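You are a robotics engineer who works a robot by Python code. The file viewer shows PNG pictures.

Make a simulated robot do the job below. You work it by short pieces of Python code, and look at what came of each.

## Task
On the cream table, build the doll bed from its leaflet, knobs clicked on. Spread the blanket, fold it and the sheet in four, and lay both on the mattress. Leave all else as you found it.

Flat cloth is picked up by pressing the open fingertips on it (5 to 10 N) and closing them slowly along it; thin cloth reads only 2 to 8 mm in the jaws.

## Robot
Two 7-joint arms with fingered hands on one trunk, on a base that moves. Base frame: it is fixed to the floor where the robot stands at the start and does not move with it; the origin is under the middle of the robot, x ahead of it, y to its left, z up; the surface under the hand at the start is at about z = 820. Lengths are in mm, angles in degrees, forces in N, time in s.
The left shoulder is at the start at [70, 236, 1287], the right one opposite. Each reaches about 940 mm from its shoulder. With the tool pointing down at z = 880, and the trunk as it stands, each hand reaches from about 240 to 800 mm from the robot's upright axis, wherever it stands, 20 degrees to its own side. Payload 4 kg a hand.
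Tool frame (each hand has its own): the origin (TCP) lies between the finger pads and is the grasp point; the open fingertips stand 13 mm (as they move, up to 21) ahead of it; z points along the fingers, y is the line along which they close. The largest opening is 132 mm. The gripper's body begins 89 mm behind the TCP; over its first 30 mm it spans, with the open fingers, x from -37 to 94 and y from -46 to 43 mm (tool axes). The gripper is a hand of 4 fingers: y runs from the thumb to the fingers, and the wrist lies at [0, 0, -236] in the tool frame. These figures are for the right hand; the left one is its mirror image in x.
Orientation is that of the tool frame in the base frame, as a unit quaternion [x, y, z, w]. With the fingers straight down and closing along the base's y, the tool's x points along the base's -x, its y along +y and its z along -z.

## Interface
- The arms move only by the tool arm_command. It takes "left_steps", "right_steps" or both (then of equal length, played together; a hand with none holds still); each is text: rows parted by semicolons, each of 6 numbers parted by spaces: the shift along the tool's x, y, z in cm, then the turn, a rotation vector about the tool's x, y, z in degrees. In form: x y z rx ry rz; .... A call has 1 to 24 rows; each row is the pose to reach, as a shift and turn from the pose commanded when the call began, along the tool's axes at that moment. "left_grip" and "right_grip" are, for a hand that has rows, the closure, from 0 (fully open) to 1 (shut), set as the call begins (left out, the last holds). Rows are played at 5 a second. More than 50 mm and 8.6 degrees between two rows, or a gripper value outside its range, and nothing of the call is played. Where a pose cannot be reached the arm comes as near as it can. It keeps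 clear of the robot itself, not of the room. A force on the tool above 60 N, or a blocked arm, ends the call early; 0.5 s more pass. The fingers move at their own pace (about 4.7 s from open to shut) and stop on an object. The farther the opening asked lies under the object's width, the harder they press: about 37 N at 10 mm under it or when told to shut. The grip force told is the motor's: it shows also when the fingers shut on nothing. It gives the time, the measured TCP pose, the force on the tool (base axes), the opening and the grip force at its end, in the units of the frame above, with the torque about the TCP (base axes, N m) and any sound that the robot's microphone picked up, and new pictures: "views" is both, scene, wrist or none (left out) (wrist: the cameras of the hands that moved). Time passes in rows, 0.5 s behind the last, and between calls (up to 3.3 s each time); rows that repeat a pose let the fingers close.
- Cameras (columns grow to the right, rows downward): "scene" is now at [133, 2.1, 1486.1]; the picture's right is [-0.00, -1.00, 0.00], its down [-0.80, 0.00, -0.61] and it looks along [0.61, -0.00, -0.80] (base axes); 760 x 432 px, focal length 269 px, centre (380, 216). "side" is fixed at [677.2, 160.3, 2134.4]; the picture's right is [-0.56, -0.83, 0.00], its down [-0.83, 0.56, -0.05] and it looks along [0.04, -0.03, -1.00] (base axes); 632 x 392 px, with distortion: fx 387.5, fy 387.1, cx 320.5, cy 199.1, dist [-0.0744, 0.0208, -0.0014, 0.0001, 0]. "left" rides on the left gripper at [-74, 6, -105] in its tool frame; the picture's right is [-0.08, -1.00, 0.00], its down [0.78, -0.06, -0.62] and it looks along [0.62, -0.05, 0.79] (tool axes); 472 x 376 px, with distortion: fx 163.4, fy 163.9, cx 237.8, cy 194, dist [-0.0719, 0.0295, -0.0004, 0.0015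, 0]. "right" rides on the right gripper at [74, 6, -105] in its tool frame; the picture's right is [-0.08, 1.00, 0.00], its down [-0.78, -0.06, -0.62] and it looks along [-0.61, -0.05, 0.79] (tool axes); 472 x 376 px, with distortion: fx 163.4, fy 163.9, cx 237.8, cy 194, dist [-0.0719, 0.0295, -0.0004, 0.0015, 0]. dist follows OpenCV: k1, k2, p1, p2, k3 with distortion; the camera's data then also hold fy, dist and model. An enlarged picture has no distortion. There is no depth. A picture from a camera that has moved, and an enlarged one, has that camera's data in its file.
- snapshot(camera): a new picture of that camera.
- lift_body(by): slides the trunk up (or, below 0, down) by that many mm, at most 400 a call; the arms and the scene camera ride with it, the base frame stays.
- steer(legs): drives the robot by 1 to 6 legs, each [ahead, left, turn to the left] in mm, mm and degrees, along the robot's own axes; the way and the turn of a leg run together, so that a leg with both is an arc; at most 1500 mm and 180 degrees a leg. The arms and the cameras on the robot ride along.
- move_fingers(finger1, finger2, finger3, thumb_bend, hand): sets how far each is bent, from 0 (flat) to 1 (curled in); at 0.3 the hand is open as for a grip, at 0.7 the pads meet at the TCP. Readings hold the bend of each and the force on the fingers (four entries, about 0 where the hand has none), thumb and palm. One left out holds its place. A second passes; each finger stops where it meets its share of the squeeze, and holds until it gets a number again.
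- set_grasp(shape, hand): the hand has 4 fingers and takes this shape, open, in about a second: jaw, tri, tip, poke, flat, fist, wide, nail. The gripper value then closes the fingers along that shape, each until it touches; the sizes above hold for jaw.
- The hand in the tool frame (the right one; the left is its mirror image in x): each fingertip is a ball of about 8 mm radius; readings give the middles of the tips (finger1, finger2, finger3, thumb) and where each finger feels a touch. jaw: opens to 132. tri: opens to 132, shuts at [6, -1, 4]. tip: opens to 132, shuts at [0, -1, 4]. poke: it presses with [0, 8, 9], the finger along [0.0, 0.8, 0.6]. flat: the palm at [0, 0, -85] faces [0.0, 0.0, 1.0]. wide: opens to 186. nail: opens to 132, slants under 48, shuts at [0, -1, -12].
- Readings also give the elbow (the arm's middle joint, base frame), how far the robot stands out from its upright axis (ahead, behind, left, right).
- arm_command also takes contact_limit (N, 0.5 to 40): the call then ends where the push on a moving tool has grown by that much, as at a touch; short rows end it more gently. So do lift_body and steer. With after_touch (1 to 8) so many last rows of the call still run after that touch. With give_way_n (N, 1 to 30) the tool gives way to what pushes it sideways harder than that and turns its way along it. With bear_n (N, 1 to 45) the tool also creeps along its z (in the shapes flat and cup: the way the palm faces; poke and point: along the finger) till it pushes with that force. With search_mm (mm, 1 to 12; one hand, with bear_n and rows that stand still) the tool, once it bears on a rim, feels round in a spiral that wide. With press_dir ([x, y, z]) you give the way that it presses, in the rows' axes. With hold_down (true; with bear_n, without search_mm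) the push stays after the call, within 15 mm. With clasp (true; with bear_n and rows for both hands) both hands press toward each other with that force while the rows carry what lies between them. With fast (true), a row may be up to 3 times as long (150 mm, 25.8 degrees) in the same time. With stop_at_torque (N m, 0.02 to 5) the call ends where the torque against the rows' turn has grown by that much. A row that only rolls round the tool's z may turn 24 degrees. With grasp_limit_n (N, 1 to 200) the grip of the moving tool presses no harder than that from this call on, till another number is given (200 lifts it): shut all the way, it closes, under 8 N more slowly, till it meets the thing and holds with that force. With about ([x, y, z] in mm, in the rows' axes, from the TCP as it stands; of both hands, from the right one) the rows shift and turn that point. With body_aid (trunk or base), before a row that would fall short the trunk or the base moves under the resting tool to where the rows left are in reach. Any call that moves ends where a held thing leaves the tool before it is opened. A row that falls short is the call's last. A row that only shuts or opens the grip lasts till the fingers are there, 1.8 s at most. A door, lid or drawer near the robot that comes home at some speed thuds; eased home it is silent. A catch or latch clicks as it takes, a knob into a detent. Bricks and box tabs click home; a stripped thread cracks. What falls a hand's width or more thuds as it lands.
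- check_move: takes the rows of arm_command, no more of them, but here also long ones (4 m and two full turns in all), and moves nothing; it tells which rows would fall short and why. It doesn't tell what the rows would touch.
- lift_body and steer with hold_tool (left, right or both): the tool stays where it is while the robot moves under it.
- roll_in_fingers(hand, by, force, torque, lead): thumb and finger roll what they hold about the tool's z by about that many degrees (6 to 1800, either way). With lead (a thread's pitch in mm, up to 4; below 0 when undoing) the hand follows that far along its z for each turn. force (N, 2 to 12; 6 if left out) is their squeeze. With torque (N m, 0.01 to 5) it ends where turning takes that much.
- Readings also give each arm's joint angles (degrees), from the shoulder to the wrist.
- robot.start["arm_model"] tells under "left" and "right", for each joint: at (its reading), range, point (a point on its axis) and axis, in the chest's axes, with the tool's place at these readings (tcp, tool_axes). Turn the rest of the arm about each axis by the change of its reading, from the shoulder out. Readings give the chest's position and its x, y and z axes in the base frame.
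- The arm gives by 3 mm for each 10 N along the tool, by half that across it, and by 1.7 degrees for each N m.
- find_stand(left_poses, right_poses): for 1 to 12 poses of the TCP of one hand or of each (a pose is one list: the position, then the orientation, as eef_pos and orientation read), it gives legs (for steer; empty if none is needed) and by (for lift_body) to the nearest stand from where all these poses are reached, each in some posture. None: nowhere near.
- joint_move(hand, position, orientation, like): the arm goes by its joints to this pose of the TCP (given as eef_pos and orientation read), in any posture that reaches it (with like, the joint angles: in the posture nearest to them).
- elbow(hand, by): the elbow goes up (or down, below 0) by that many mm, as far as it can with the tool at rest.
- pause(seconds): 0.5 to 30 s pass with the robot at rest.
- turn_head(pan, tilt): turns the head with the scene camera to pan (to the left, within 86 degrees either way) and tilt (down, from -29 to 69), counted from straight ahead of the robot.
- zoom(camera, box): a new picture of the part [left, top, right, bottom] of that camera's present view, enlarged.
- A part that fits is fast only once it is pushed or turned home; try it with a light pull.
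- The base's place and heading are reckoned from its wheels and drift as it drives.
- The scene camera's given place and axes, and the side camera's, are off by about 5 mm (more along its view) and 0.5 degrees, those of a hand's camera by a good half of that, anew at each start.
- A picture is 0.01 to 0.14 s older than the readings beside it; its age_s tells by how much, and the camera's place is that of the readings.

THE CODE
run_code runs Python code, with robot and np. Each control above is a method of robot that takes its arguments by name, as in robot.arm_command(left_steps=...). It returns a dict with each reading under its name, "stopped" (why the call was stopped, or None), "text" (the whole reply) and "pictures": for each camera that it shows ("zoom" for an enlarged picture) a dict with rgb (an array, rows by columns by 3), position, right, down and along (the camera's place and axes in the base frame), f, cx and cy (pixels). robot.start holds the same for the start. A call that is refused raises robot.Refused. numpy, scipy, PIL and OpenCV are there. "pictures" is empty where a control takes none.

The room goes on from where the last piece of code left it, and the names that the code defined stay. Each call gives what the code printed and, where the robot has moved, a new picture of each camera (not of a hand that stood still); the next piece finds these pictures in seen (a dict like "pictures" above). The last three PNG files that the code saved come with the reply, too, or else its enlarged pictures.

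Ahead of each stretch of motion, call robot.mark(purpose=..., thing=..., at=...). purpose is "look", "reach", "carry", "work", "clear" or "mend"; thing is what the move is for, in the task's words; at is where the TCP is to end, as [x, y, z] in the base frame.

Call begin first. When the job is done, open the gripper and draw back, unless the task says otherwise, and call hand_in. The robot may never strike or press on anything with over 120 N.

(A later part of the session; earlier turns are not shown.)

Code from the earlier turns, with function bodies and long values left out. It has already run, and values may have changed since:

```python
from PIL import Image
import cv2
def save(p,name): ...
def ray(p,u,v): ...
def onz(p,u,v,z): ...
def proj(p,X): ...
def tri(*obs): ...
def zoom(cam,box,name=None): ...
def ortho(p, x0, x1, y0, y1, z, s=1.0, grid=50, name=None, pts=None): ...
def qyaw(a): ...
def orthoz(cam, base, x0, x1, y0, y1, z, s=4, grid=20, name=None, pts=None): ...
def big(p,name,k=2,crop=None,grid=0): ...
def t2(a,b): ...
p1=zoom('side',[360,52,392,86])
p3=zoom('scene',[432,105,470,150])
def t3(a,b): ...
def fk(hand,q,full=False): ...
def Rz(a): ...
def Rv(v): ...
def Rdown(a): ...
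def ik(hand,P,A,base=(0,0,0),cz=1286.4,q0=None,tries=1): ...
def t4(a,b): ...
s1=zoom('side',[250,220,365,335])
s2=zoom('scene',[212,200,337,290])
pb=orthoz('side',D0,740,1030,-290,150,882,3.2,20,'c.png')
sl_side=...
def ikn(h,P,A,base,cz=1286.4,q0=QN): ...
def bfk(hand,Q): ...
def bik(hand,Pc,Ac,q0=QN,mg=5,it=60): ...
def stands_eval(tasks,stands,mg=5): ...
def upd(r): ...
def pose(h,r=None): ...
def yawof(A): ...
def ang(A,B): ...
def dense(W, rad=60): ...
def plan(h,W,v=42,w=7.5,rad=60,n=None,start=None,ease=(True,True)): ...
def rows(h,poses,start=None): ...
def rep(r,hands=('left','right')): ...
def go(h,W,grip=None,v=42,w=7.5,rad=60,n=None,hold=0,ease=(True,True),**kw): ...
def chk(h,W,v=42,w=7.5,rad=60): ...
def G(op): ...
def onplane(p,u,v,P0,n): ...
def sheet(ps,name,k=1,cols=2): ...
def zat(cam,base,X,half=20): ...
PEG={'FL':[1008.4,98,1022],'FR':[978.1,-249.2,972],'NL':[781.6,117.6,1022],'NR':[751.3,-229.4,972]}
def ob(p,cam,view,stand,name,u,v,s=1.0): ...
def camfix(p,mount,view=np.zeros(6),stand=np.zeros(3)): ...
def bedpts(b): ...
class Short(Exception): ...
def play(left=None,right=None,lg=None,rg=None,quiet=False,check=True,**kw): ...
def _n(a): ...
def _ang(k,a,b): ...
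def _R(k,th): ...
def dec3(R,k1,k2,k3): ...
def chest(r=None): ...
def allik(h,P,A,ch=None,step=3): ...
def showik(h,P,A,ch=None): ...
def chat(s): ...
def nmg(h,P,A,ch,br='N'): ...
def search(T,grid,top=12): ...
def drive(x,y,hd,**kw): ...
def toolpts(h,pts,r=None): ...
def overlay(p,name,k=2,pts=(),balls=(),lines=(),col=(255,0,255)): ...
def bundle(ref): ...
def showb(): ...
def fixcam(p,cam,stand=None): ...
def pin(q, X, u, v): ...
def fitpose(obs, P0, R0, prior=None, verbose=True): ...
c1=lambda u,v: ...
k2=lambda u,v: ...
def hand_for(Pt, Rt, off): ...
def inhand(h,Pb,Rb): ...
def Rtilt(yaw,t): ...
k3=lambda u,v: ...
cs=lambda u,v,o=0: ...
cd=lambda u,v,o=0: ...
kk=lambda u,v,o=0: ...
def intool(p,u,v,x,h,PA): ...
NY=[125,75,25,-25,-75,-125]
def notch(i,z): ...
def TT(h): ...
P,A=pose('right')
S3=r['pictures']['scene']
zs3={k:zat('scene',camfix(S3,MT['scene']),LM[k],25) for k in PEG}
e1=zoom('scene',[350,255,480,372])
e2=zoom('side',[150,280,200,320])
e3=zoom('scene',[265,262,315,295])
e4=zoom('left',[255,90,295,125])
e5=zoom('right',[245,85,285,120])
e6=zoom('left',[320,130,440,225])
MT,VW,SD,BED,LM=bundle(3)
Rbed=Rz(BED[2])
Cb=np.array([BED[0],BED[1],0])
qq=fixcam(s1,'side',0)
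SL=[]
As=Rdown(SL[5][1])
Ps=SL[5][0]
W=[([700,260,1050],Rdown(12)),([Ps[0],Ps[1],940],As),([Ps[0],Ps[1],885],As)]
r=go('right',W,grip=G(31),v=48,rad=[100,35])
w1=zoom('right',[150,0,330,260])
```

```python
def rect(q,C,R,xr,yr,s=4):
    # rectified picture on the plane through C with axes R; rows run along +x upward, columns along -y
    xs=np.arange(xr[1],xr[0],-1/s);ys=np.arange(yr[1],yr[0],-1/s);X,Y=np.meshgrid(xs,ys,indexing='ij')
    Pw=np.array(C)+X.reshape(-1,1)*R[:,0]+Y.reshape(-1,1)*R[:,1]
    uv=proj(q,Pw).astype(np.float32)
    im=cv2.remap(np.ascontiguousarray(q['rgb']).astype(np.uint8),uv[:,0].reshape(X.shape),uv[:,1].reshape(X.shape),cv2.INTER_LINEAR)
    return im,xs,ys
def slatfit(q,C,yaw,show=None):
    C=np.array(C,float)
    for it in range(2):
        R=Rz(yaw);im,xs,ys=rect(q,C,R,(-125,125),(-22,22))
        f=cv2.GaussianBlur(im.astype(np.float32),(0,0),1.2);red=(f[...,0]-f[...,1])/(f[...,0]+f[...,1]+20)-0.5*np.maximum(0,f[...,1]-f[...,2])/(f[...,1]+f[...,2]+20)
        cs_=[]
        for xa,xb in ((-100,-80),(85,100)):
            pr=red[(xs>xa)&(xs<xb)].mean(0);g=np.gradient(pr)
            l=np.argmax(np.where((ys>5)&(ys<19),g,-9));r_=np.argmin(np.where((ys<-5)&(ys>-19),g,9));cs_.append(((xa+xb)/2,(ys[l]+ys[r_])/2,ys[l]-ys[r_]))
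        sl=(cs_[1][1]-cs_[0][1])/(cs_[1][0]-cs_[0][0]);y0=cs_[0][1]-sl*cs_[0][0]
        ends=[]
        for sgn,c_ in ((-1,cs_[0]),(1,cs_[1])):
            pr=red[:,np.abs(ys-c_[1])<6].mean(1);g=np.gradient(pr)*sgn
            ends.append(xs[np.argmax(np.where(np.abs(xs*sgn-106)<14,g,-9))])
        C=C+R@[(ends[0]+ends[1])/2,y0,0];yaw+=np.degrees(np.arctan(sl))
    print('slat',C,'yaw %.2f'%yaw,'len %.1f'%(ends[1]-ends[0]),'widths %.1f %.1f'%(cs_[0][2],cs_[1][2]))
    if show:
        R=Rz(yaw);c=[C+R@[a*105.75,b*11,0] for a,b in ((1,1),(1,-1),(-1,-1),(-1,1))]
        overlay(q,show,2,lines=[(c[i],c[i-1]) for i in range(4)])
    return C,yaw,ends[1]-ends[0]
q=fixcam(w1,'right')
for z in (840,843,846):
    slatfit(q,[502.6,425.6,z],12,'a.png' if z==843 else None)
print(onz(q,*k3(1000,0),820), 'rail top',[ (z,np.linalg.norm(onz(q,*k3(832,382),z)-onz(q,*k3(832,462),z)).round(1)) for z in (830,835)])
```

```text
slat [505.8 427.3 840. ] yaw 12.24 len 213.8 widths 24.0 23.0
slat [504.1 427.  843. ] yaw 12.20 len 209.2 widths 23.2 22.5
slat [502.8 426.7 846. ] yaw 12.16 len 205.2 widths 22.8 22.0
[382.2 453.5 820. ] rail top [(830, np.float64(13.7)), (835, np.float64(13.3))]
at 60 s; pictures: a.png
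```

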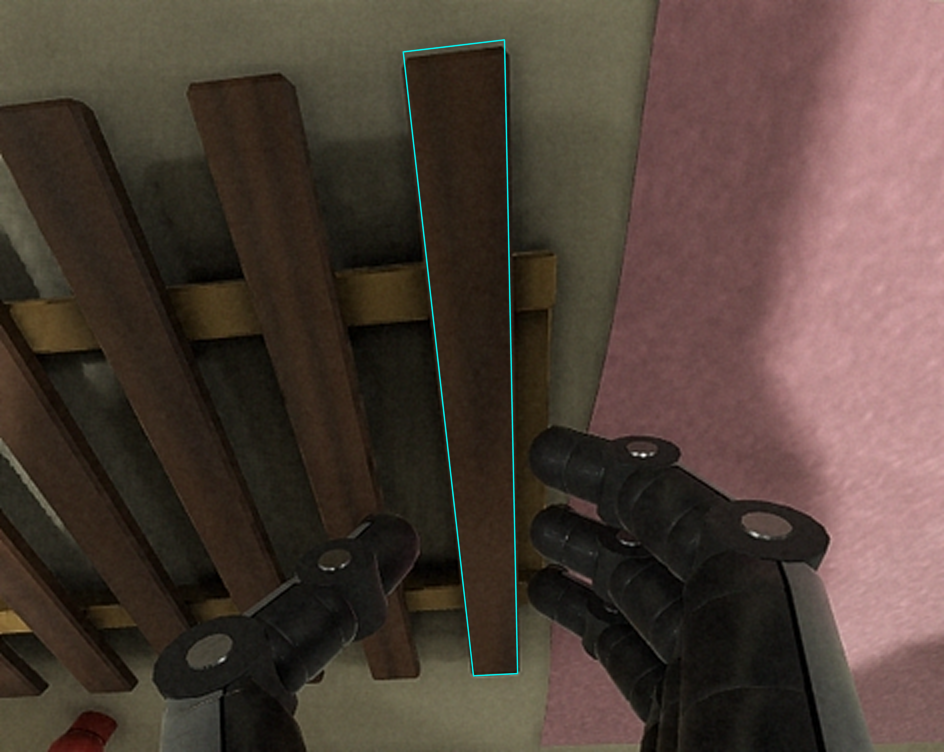

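```python
Cs,yw,_=slatfit(q,[502.6,425.6,841.5],12)
As=Rdown(yw);Pg=np.array([Cs[0],Cs[1],844.5])+Rz(yw)@[0,0.5,0]
robot.mark(purpose='reach',thing='slat',at=Pg.tolist())
r=go('right',[(Pg+[0,0,20],As),(Pg,As)],v=14,rad=10,contact_limit=4)
assert r['stopped'] is None
r=play(right=[pose('right')],rg=1.0,grasp_limit_n=14)
print(r['right_fingertips'],r['right_finger forces'])
w2=zoom('right',[130,0,350,280]);big(w2,'a.png',3)
```

```text
slat [505.  427.1 841.5] yaw 12.20 len 211.8 widths 23.8 22.8
right P [504.2 427.4 845. ] yaw 12.2 z-axis [-0.004, -0.0, -1.0] F [0.0, 0.0, -0.3] T [0.01, -0.01, -0.01] gap 31.3 grip 0.1 q [63, -5, -126, 99, -61, -32, 102] elb [681.9, 237.9, 1280.9]
t 62.0 stopped: None | right joints allow a turn about the tool's z of: [90.0, -290.0]
right P [504.6 427.4 845.2] yaw 12.2 z-axis [-0.002, -0.0, -1.0] F [0.0, -0.3, -0.3] T [0.05, 0.0, -0.01] gap 21.6 grip 14.4 q [63, -5, -126, 99, -61, -32, 102] elb [682.1, 238.1, 1281.9]
t 63.5 stopped: None | left_mean force: [-0.03, 0.01, 0.12] | right_mean force: [-0.07, -0.11, -0.03] | right_touch: [[23.5, 9.9, 5.1], [0.3, 10.3, 4.8], [-23.0, 9.9, 5.2], [0.3, -14.1, 2.9]] | right joints allow a turn about the tool's z of: [90.0, -290.0]
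[[22.9, 15.0, 4.7], [0.4, 16.6, 5.5], [-22.9, 15.6, 5.4], [-0.2, -19.9, 2.9]] [4.0, 4.3, 4.0, 0.1, 12.3, 0.0]
at 64 s; pictures: scene, right, side, a.png
```

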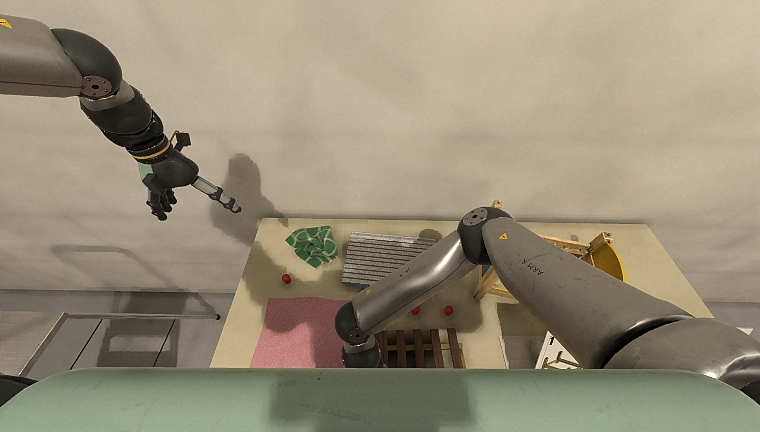

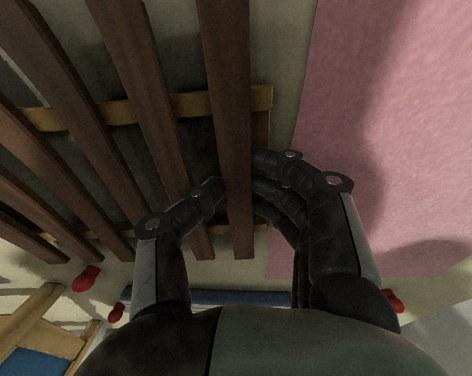

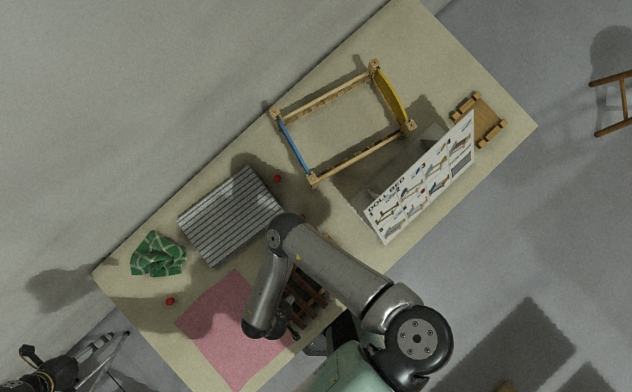

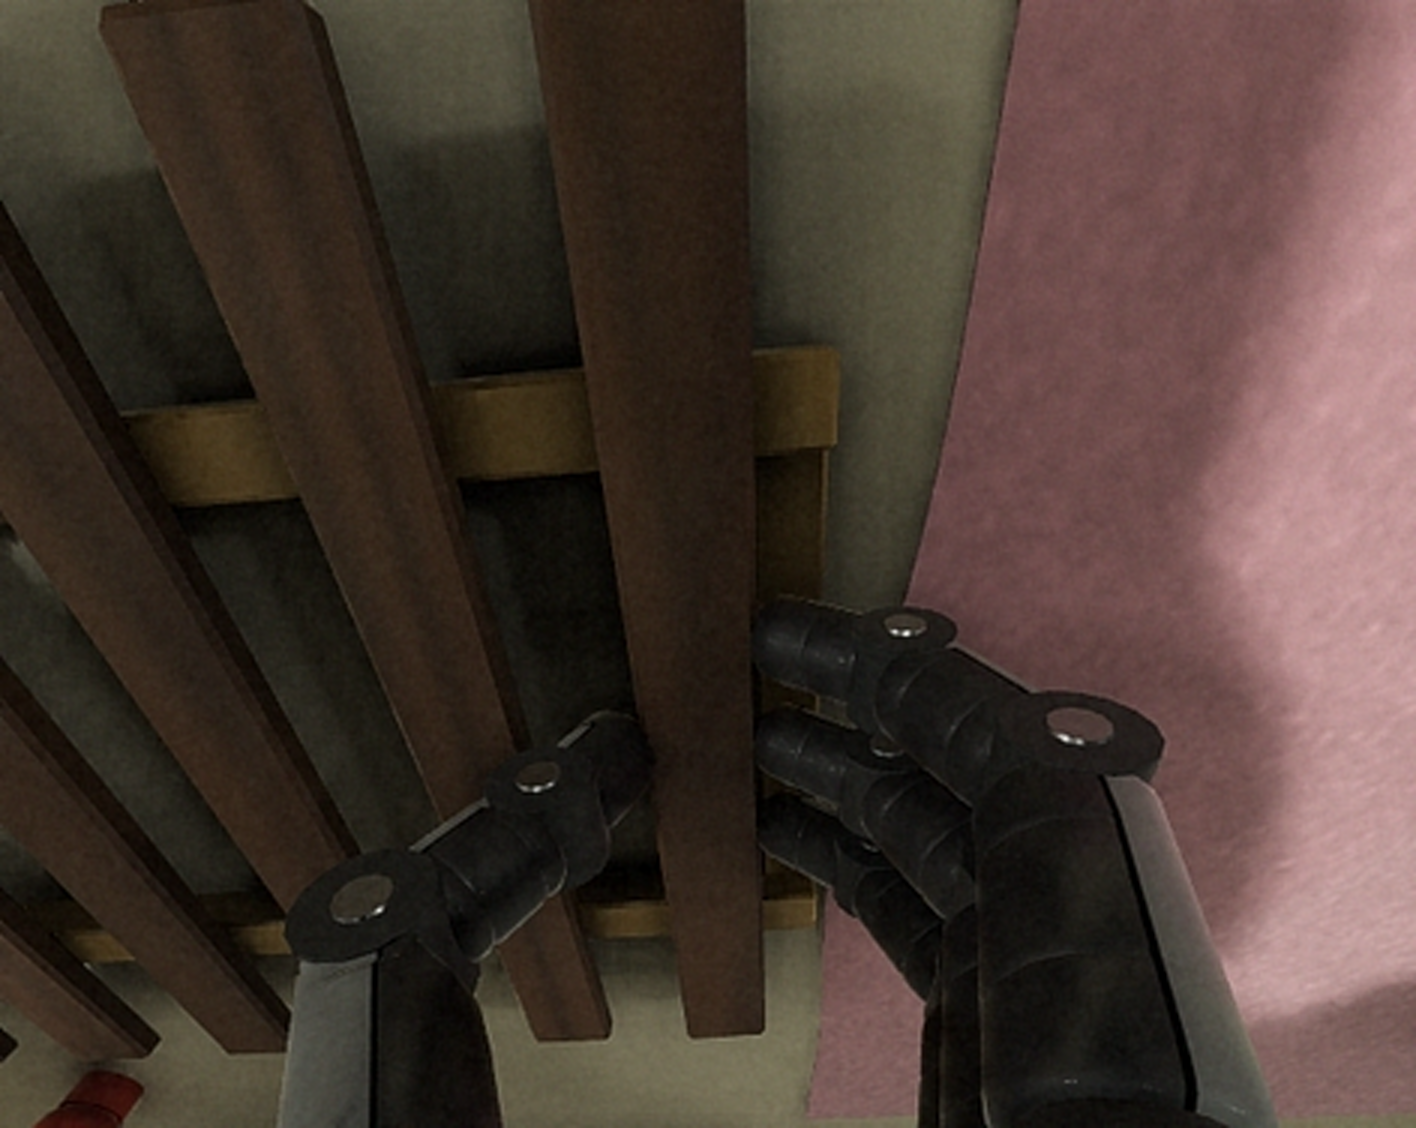

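```python
qa=camfix(p1,MT['side'],stand=SD[0]);qb=camfix(p3,MT['scene'],VW['S0'],SD[0])
def bedc(X): return Rbed.T@(np.array(X)-Cb)
for k,(a,b) in {'peg':((619,206),(805,108)),'post corner':((570,350),(735,186)),'strip L':((613,380),(749,227)),'block top near-left':((380,676),(522,587)),'block top near right':((500,607),(628,594)),'block top far left':((347,619),(523,557)),'ledge near left':((376,694),(516,614)),'rail inner chamfer low':((476,497),(638,482)),'rail top near':((471,488),(638,470)),'rail top far':((440,440),(638,447))}.items():
    X,e=tri((qa,*k2(*a)),(qb,*k2(*b)));print(k,bedc(X),e)
qq=camfix(pb,MT['side'],stand=SD[0])
im,xs,ys=rect(qq,Cb+[0,0,890],Rbed,(-130,130),(-190,190),3.6)
for y in NY:
    for d in (-13,13):
        c=int((190-(y+d))*3.6);cv2.line(im,(c,100),(c,140),(0,255,255),1);cv2.line(im,(c,780),(c,820),(0,255,255),1)
for x in (-107,107):
    rr=int((130-x)*3.6);cv2.line(im,(0,rr),(60,rr),(0,255,255),1)
Image.fromarray(im).save('a.png')
```

```text
peg [ 113.2 -173.1  980.8] [0.0, 0.0]
post corner [ 101.7 -161.1  971.5] [0.7, 0.7]
strip L [  96.3 -164.8  967.1] [0.0, 0.0]
block top near-left [  95.8 -138.3  888.9] [0.0, 0.0]
block top near right [  96.3 -158.7  888.5] [0.1, 0.1]
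block top far left [ 105.7 -138.6  888.6] [0.3, 0.3]
ledge near left [  95.2 -138.1  883.1] [0.0, 0.0]
rail inner chamfer low [ 107.7 -158.3  905.6] [0.5, 0.5]
rail top near [ 108.7 -157.8  907.5] [0.3, 0.3]
rail top far [ 117.3 -158.1  906.6] [0.1, 0.1]
at 64 s; pictures: a.png
```

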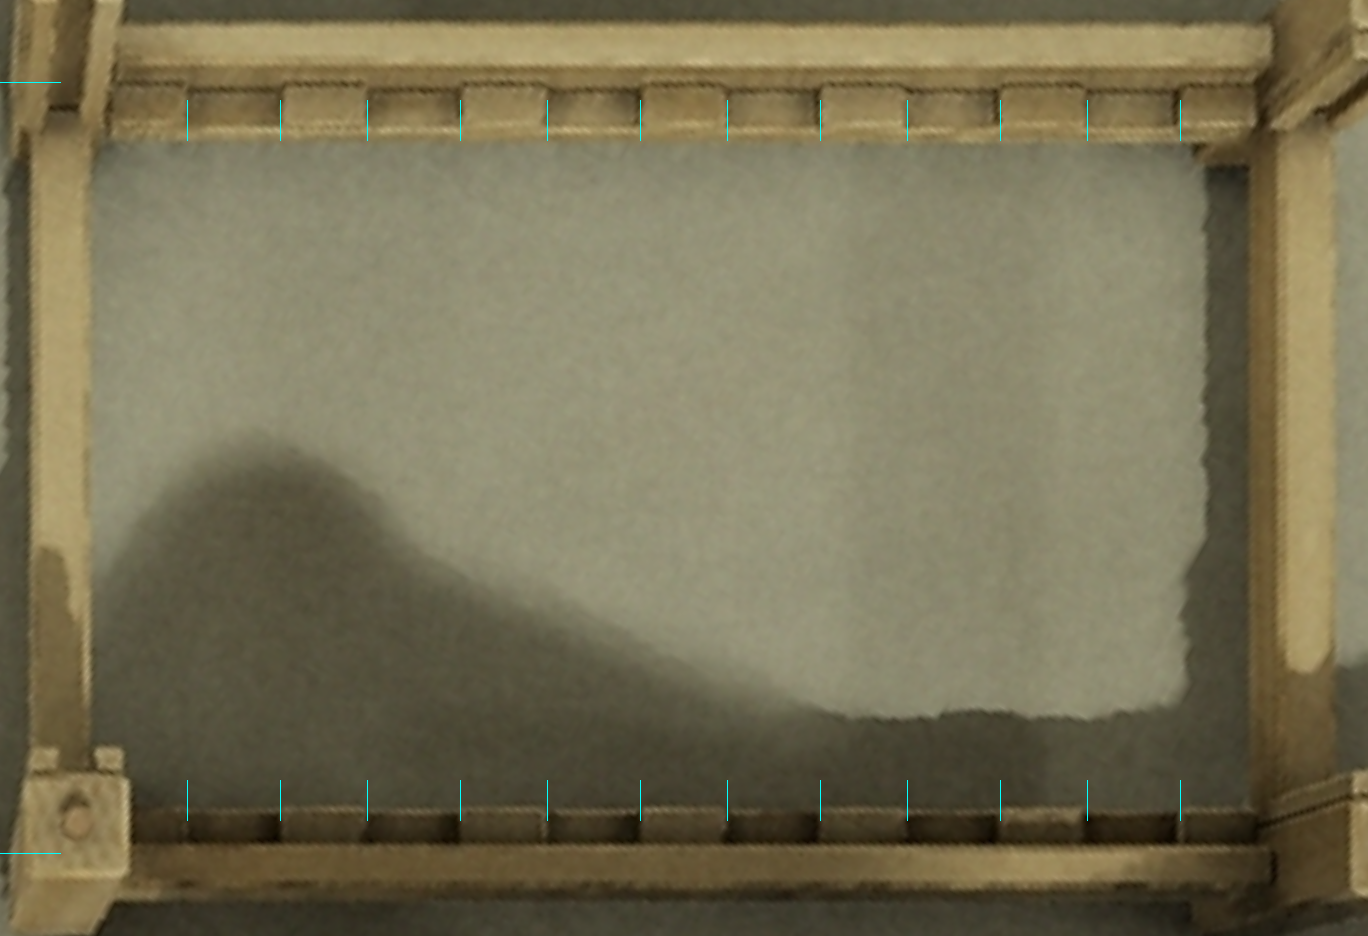

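```python
def slat_held(q,C,yaw):
    C=np.array(C,float)
    for it in range(2):
        R=Rz(yaw);im,xs,ys=rect(q,C,R,(-125,125),(-22,22))
        f=cv2.GaussianBlur(im.astype(np.float32),(0,0),1.2);red=(f[...,0]-f[...,1])/(f[...,0]+f[...,1]+20)-0.5*np.maximum(0,f[...,1]-f[...,2])/(f[...,1]+f[...,2]+20)
        cs_=[]
        for xa,xb in ((-90,-72),(85,100)):
            pr=red[(xs>xa)&(xs<xb)].mean(0);g=np.gradient(pr)
            l=np.argmax(np.where((ys>5)&(ys<19),g,-9));r_=np.argmin(np.where((ys<-5)&(ys>-19),g,9));cs_.append(((xa+xb)/2,(ys[l]+ys[r_])/2,ys[l]-ys[r_]))
        sl=(cs_[1][1]-cs_[0][1])/(cs_[1][0]-cs_[0][0]);y0=cs_[0][1]-sl*cs_[0][0]
        pr=red[:,np.abs(ys-cs_[1][1])<6].mean(1);g=np.gradient(pr);e=xs[np.argmax(np.where(np.abs(xs-106)<14,g,-9))]
        C=C+R@[e-105.75,y0,0];yaw+=np.degrees(np.arctan(sl))
    print('held slat',C,'yaw %.2f'%yaw,'widths %.1f %.1f'%(cs_[0][2],cs_[1][2]))
    return C,yaw
Ch_,yh=slat_held(fixcam(w2,'right'),Cs,yw)
offs=inhand('right',Ch_-[0,0,2.3],Rz(yh));print(offs[0])   # slat's middle
def nt(i,z,t=0): return Cb+Rbed@[0,NY[i],0]+[0,0,z],Rbed@Rv([t,0,0])
P,A=pose('right')
T1=hand_for(*nt(5,921,-21),offs)
W=[(P+[0,0,70],A),([780,300,1075],Rdown(5)),([893,90,1085],Rtilt(-2,-6)),(T1[0]+[3,35,80],T1[1]),T1]
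ps=[(P+[0,0,8],A)]+plan('right',W,v=49,rad=[35,120,50,40]);print(len(ps))
for p,a in ps: print(p,end=' ')
robot.mark(purpose='carry',thing='slat',at=(T1[0]-[0,0,32]).tolist())
r=play(right=ps)
print(r['right_fingertips'],r['right_finger forces'])
w3=zoom('right',[130,0,350,280]);big(w3,'a.png',3)
d3=zoom('side',[345,55,425,145]);big(d3,'b.png')
s3=zoom('scene',[540,200,660,325]);big(s3,'c.png')
```

```text
held slat [506.3 425.6 841.5] yaw 11.91 widths 24.5 22.5
[-1.3 -2.1  6. ]
23
[504.6 427.4 853.2] [504.6 427.4 868.6] [513.4 423.3 913.5] [547.7 407.5 940.2] [585.3 390.1 962. ] [622.9 372.7 983.8] [ 660.5  355.3 1005.6] [ 698.   337.5 1027.2] [ 734.3  315.  1046.3] [ 768.2  286.7 1061.5] [ 798.7  252.9 1072.3] [ 825.1  214.8 1078.5] [ 847.8  174.  1081. ] [ 870.   132.8 1083. ] [ 886.3   89.2 1080.5] [ 890.2   44.  1069.7] [ 887.4   -0.3 1055. ] [ 884.7  -44.7 1040.2] [ 882.   -89.  1025.5] [ 879.3 -132.1 1007.9] [ 877.1 -162.3  973. ] [ 875.9 -176.5  940.9] [ 875.3 -183.   925.9] right P [ 874.6 -183.   925.5] yaw -4.1 z-axis [-0.024, -0.353, -0.935] F [-0.7, -0.1, 0.1] T [0.02, -0.12, 0.07] gap 21.4 grip 13.8 q [78, 55, -121, 60, -59, -6, 26] elb [656.1, -96.2, 1391.8]
t 69.3 stopped: None | right_touch: [[22.8, 9.8, 5.5], [0.1, 9.7, 4.9], [-22.3, 10.3, 5.2], [0.0, -13.6, 3.0]] | right joints allow a turn about the tool's z of: [160.0, -210.0]
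[[22.9, 15.0, 4.7], [0.4, 16.6, 5.5], [-22.9, 15.6, 5.4], [-0.2, -20.5, 1.9]] [3.4, 5.1, 3.4, 0.0, 11.9, 0.1]
at 69 s; pictures: scene, right, side, a.png, b.png, c.png
```

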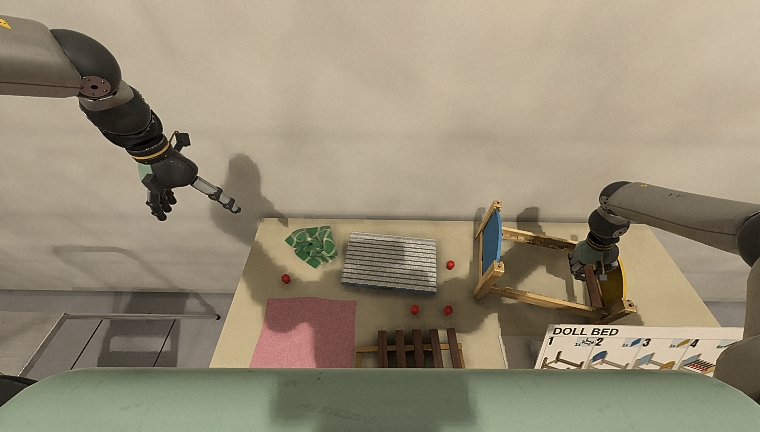

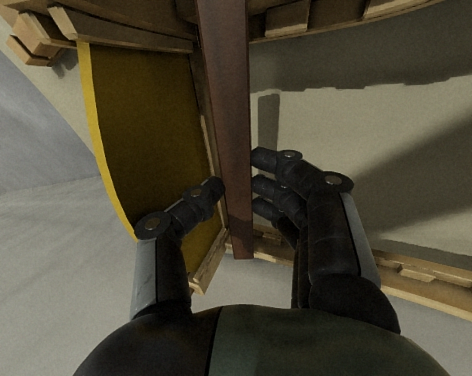

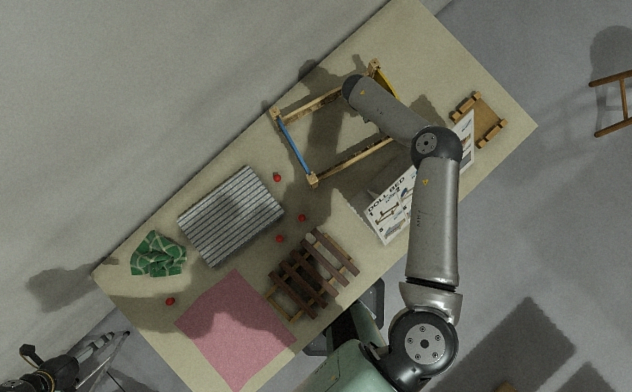

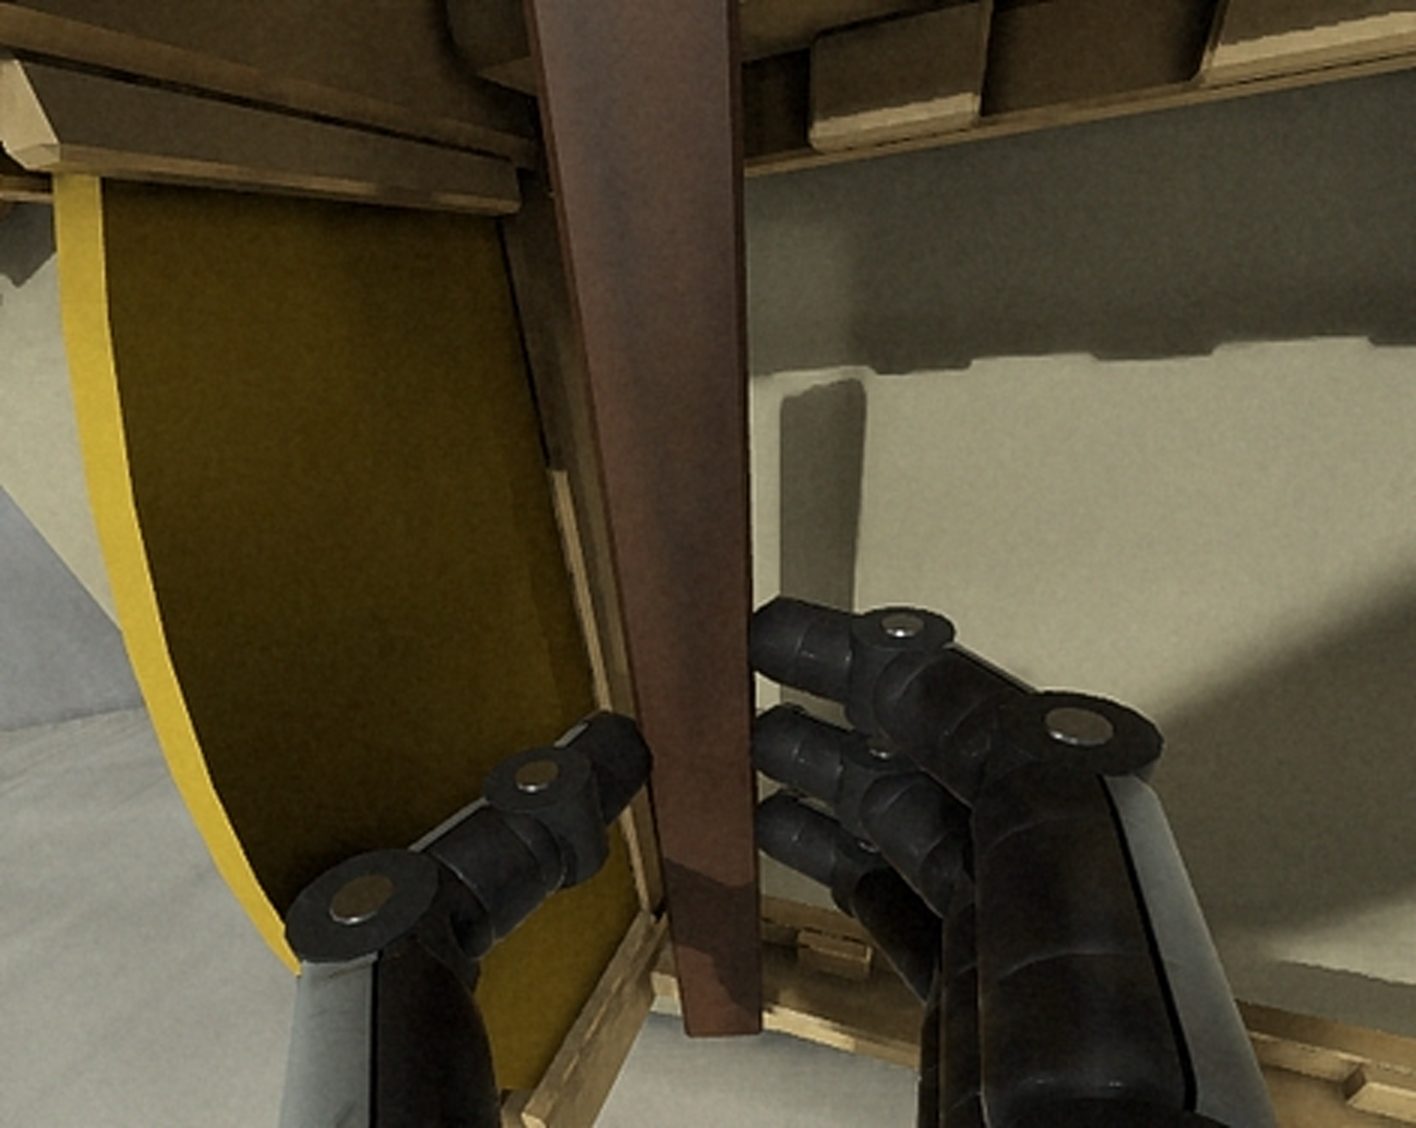

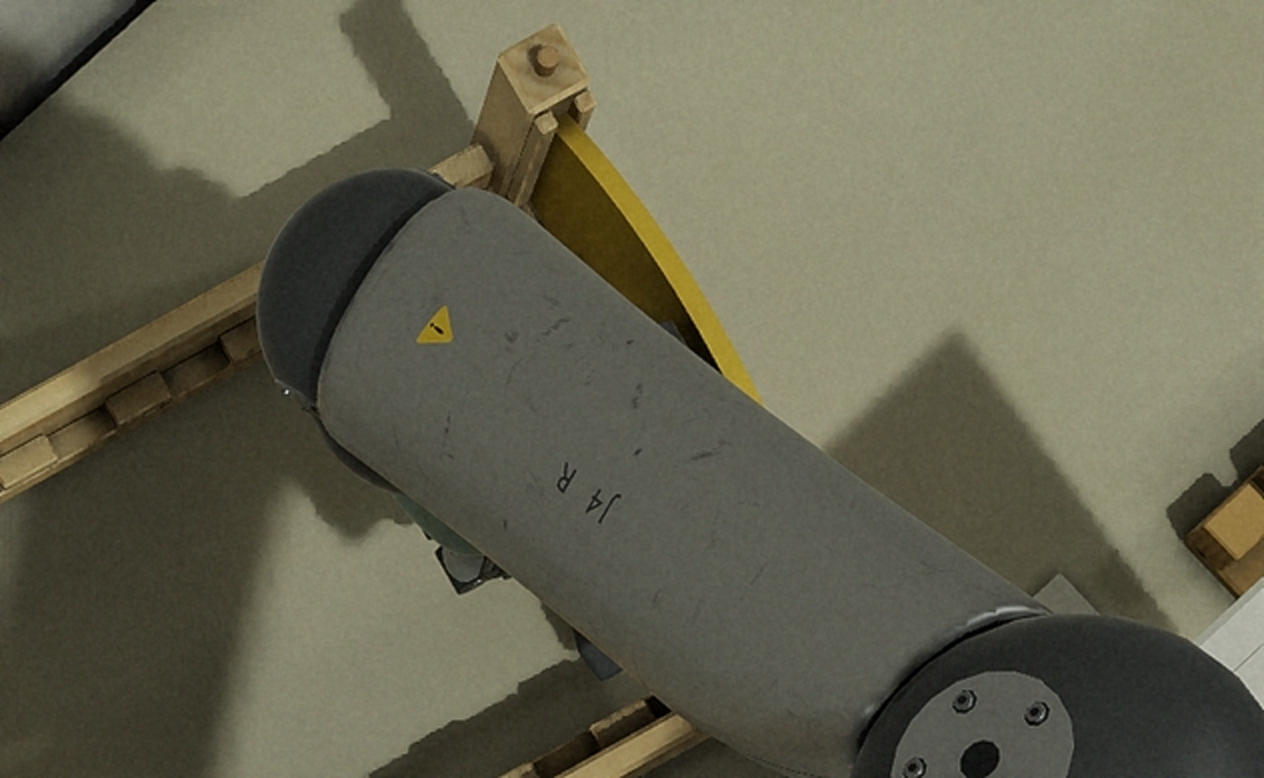

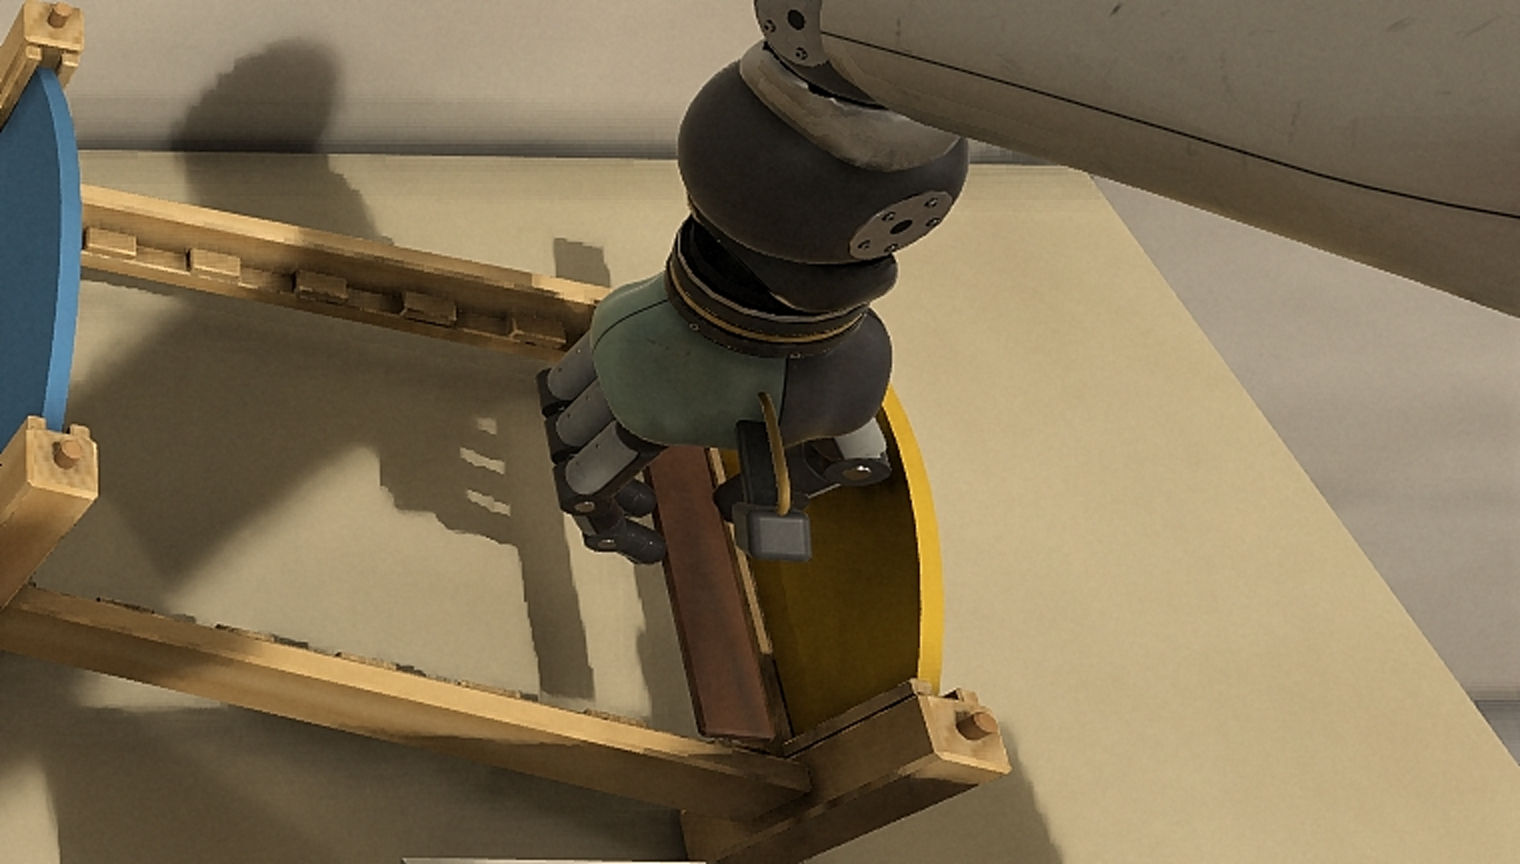

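```python
def box(x0,x1,y0,y1,z0,z1,top=False):
    c=[(x0,y0),(x1,y0),(x1,y1),(x0,y1)];E=[]
    for i in range(4):
        a,b=c[i],c[i-1];E.append(((*a,z1),(*b,z1)))
        if not top: E+=[((*a,z0),(*b,z0)),((*a,z0),(*a,z1))]
    return E
BW=[]
for sx in (1,-1):
    for y0,y1 in [(-160,-138)]+[(y+13,y+37) for y in (-125,-75,-25,25,75)]+[(138,160)]: BW+=box(sx*95,sx*107,y0,y1,883,889)
    BW+=[((sx*107,-160,907.5),(sx*107,160,907.5)),((sx*119,-160,907.5),(sx*119,160,907.5))]
    for sy,zt in ((1,1023),(-1,973)):
        BW+=box(sx*100,sx*126,sy*160,sy*186,820,zt)
        for d in (-8,8): BW+=box(sx*94,sx*100,sy*173+d-3,sy*173+d+3,893,zt-5)
def bedw(X,b=None):
    b=b if b is not None else np.zeros(6)
    return Cb+[0,0,900]+Rbed@(Rv(b[3:])@(np.array(X,float)-[0,0,900])+b[:3])
def bedlines(b=None): return [(bedw(a,b),bedw(c,b)) for a,c in BW]
def slatlines(h='right',off=None):
    off=off or offs;P,A=pose(h);C=P+A@off[0];R=A@off[1]
    return [(C+R@a,C+R@b) for a,b in box(-105.75,105.75,-11,11,-3,2.3,top=True)]
def ovl(q,name,k,lines,lines2=()):
    im=cv2.resize(np.ascontiguousarray(q['rgb']).astype(np.uint8),None,fx=k,fy=k,interpolation=cv2.INTER_CUBIC)
    g=np.clip(255*(im/255.)**0.7,0,255).astype(np.uint8);im=g.copy()
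    for L,col in ((lines,(0,255,255)),(lines2,(255,0,255))):
        for a,b in L:
            if min((np.array([a,b])-q['position'])@q['along'])<15: continue
            uv=(proj(q,[a,b])+.5)*k-.5
            if np.abs(uv).max()>20000: continue
            uv=np.round(uv*16).astype(int);cv2.line(im,tuple(uv[0].tolist()),tuple(uv[1].tolist()),col,1,cv2.LINE_AA,4)
    im=cv2.addWeighted(im,0.6,g,0.4,0)
    if name: Image.fromarray(im).save(name)
    return im
n1=fixcam(zoom('right',[160,0,330,90]),'right');n2=fixcam(zoom('right',[185,215,295,300]),'right')
ovl(n1,'a.png',3,bedlines(),slatlines());ovl(n2,'b.png',3,bedlines(),slatlines())
n3=pin(fixcam(zoom('scene',[575,285,645,325]),'scene'),LM['NR'],*proj(fixcam(zoom('scene',[575,285,645,325]),'scene'),LM['NR'])[0]);ovl(n3,'c.png',2,bedlines(),slatlines())
```

```text
pin offset mm [0. 0.]
at 69 s; pictures: a.png, b.png, c.png
```

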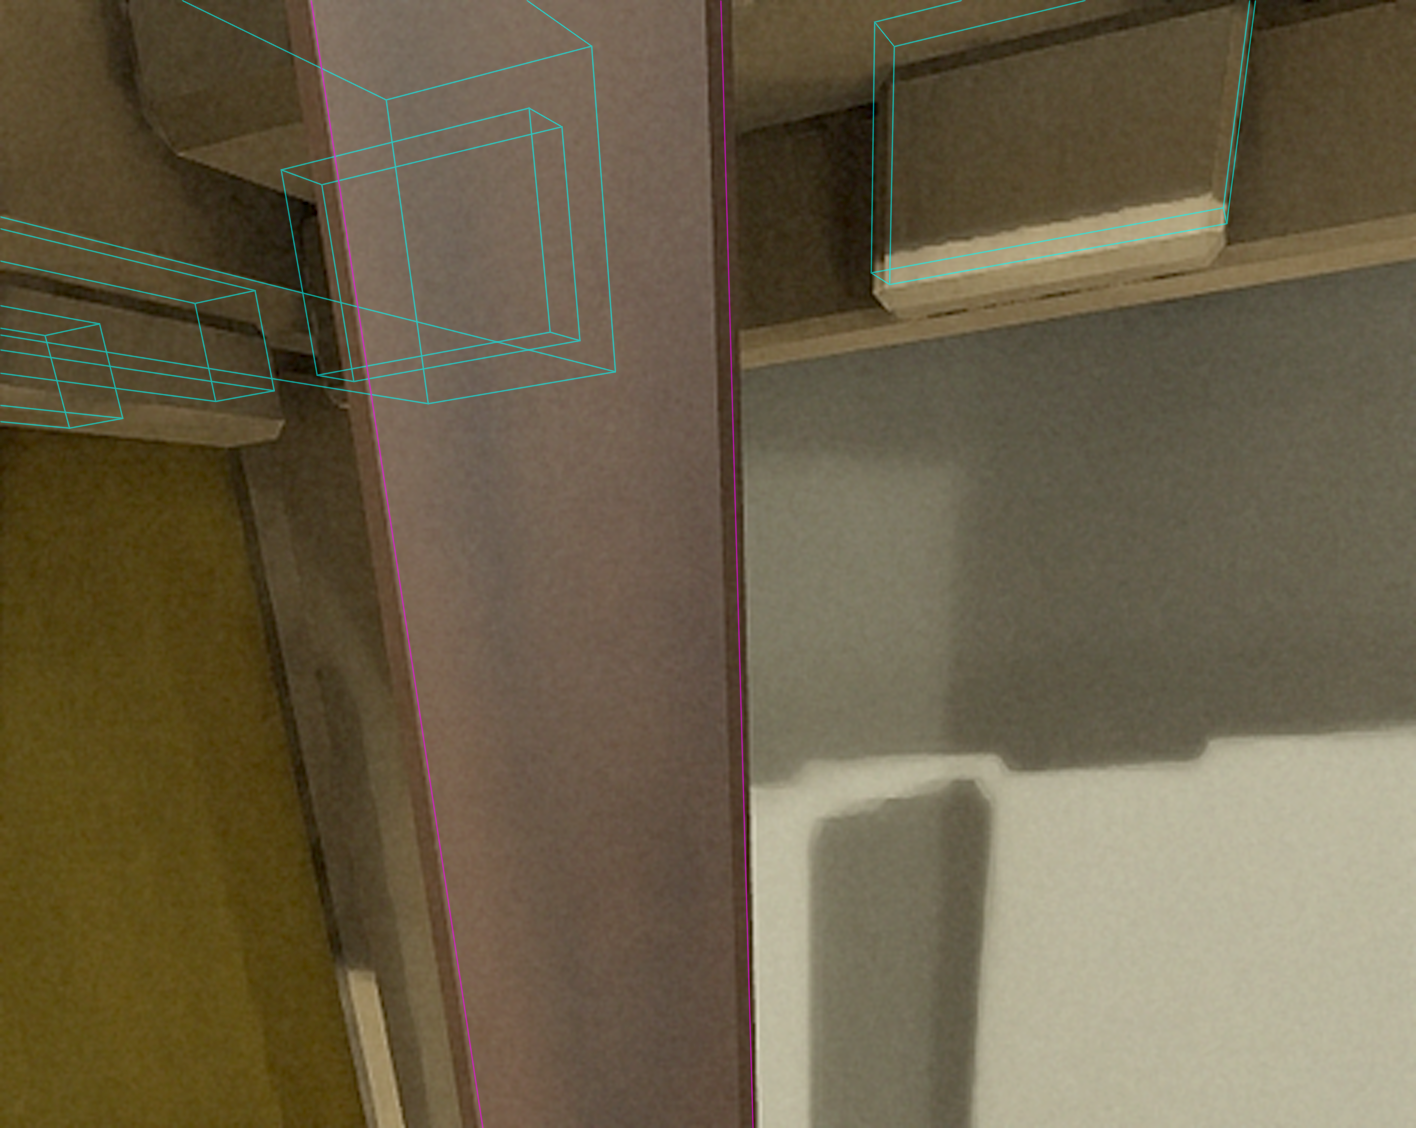

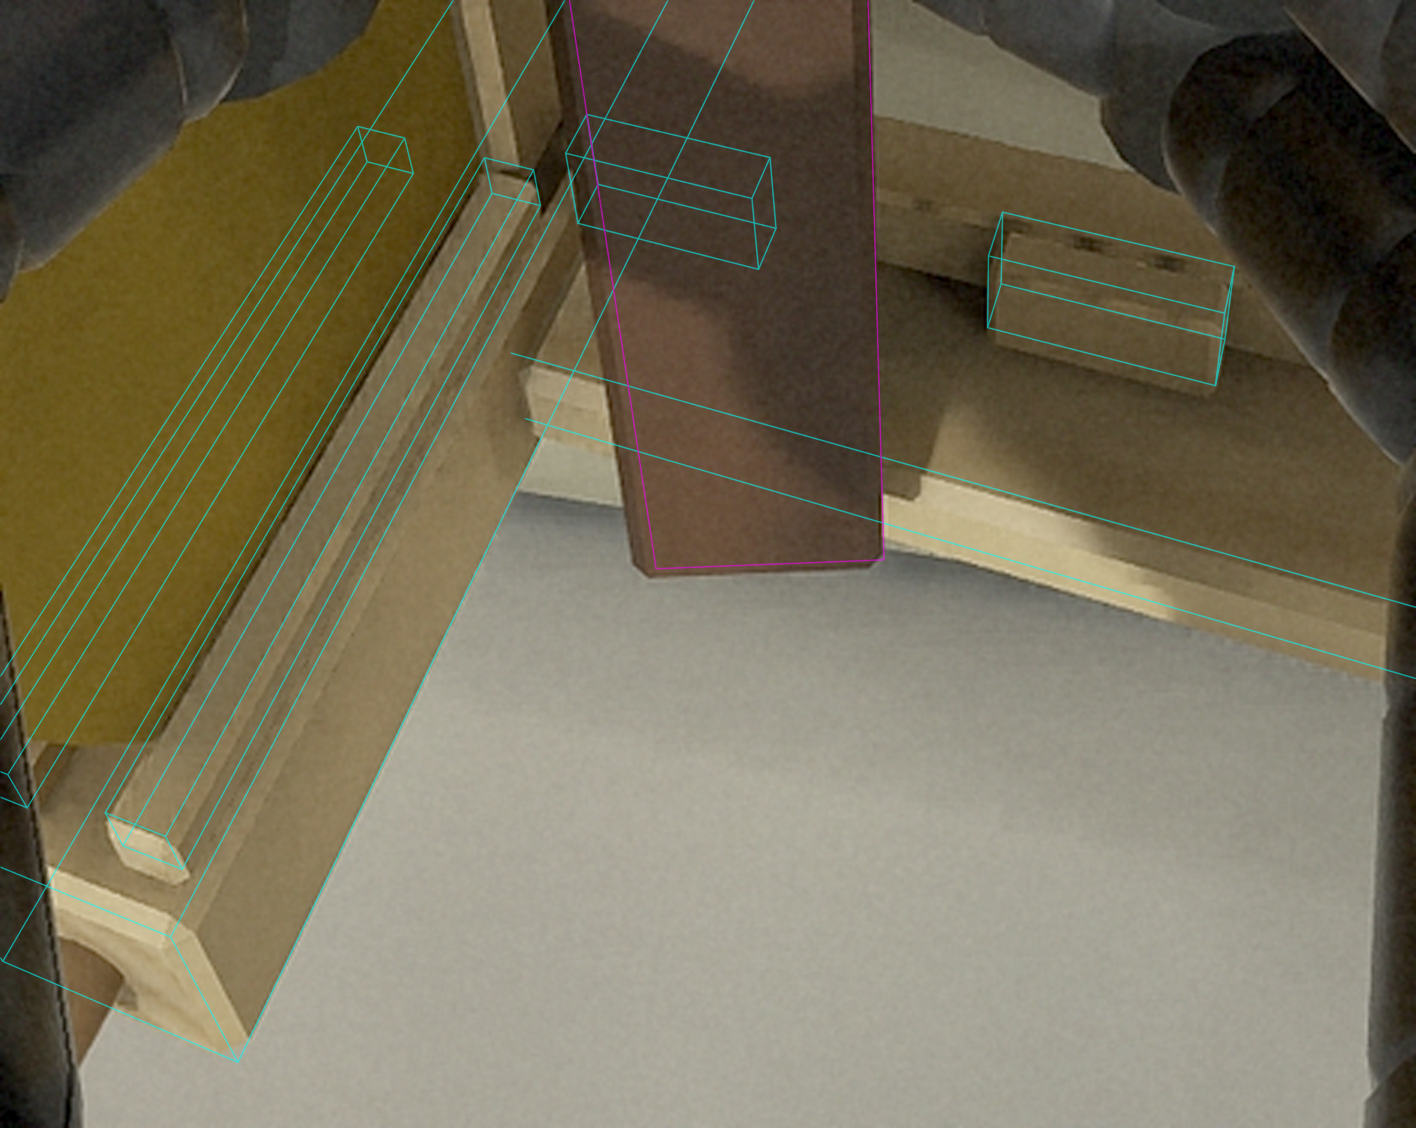

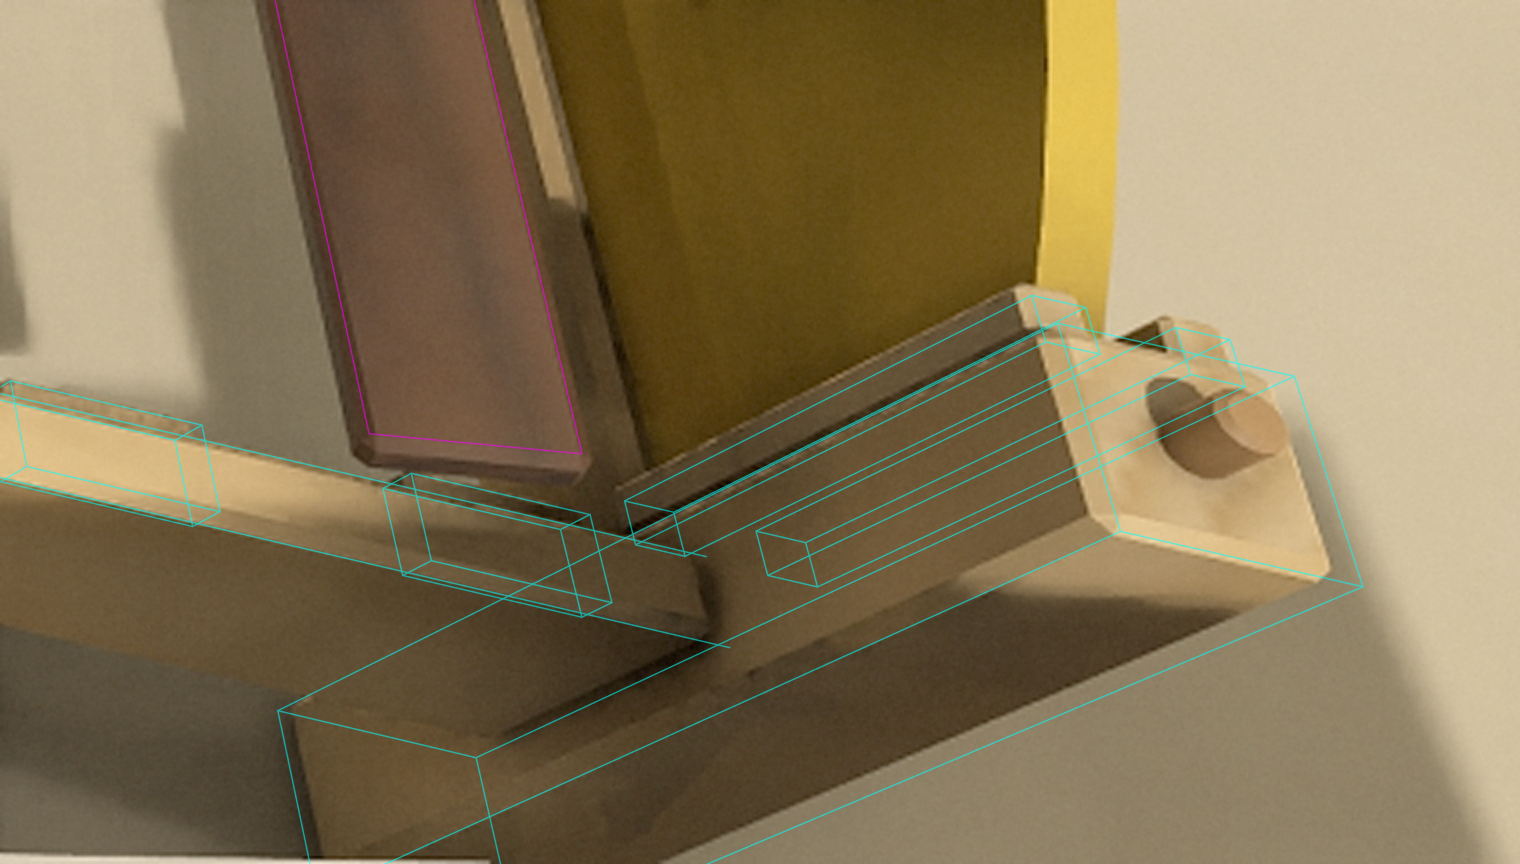

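```python
qq=fixcam(s1,'side',0)
for i in range(4): slatfit(qq,[SL[i][0][0],SL[i][0][1],841],12.1)
qq=camfix(s2,MT['scene'],VW['S0'],SD[0])
for i in range(6): slatfit(qq,[SL[i][0][0],SL[i][0][1],841],12.1)
n4=fixcam(zoom('right',[240,0,420,60]),'right');n5=fixcam(zoom('right',[70,0,220,110]),'right');n6=fixcam(zoom('right',[370,240,472,330]),'right')
BW=[]
for sx in (1,-1):
    for y0,y1 in [(-161,-138)]+[(y+13,y+37) for y in (-125,-75,-25,25,75)]+[(138,161)]: BW+=box(sx*95,sx*107,y0,y1,883,889)
    BW+=[((sx*107,-161,907.5),(sx*107,161,907.5)),((sx*119,-161,907.5),(sx*119,161,907.5))]
    for sy,zt in ((1,1023),(-1,973)):
        BW+=box(sx*101,sx*125,sy*161,sy*185,820,zt)
        for d in (-8,8): BW+=box(sx*95,sx*101,sy*173+d-3,sy*173+d+3,893,zt-5)
b0=np.array([2,0,0,0,0,0.])
ovl(n1,'a.png',3,bedlines(b0),slatlines());ovl(n2,'b.png',3,bedlines(b0),slatlines())
sheet([ovl(n4,None,1.5,bedlines(b0)),ovl(n5,None,1.5,bedlines(b0)),ovl(n6,None,1.5,bedlines(b0))],'c.png')
```

```text
slat [555.4 181.6 841. ] yaw 12.30 len 210.5 widths 23.0 23.0
slat [545.3 230.5 841. ] yaw 12.22 len 211.2 widths 23.0 22.8
slat [534.5 279.  841. ] yaw 12.18 len 211.2 widths 23.5 24.2
slat [523.7 328.1 841. ] yaw 12.30 len 210.8 widths 23.2 24.0
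slat [554.9 181.3 841. ] yaw 12.26 len 214.2 widths 23.8 23.5
slat [544.3 230.2 841. ] yaw 12.30 len 214.0 widths 24.0 23.8
slat [533.9 279.1 841. ] yaw 12.18 len 214.5 widths 24.5 24.2
slat [523.3 327.8 841. ] yaw 12.37 len 214.2 widths 25.2 25.0
slat [512.7 376.7 841. ] yaw 12.22 len 214.8 widths 26.5 25.5
slat [502.1 425.5 841. ] yaw 12.26 len 214.5 widths 26.2 26.0
at 69 s; pictures: a.png, b.png, c.png
```

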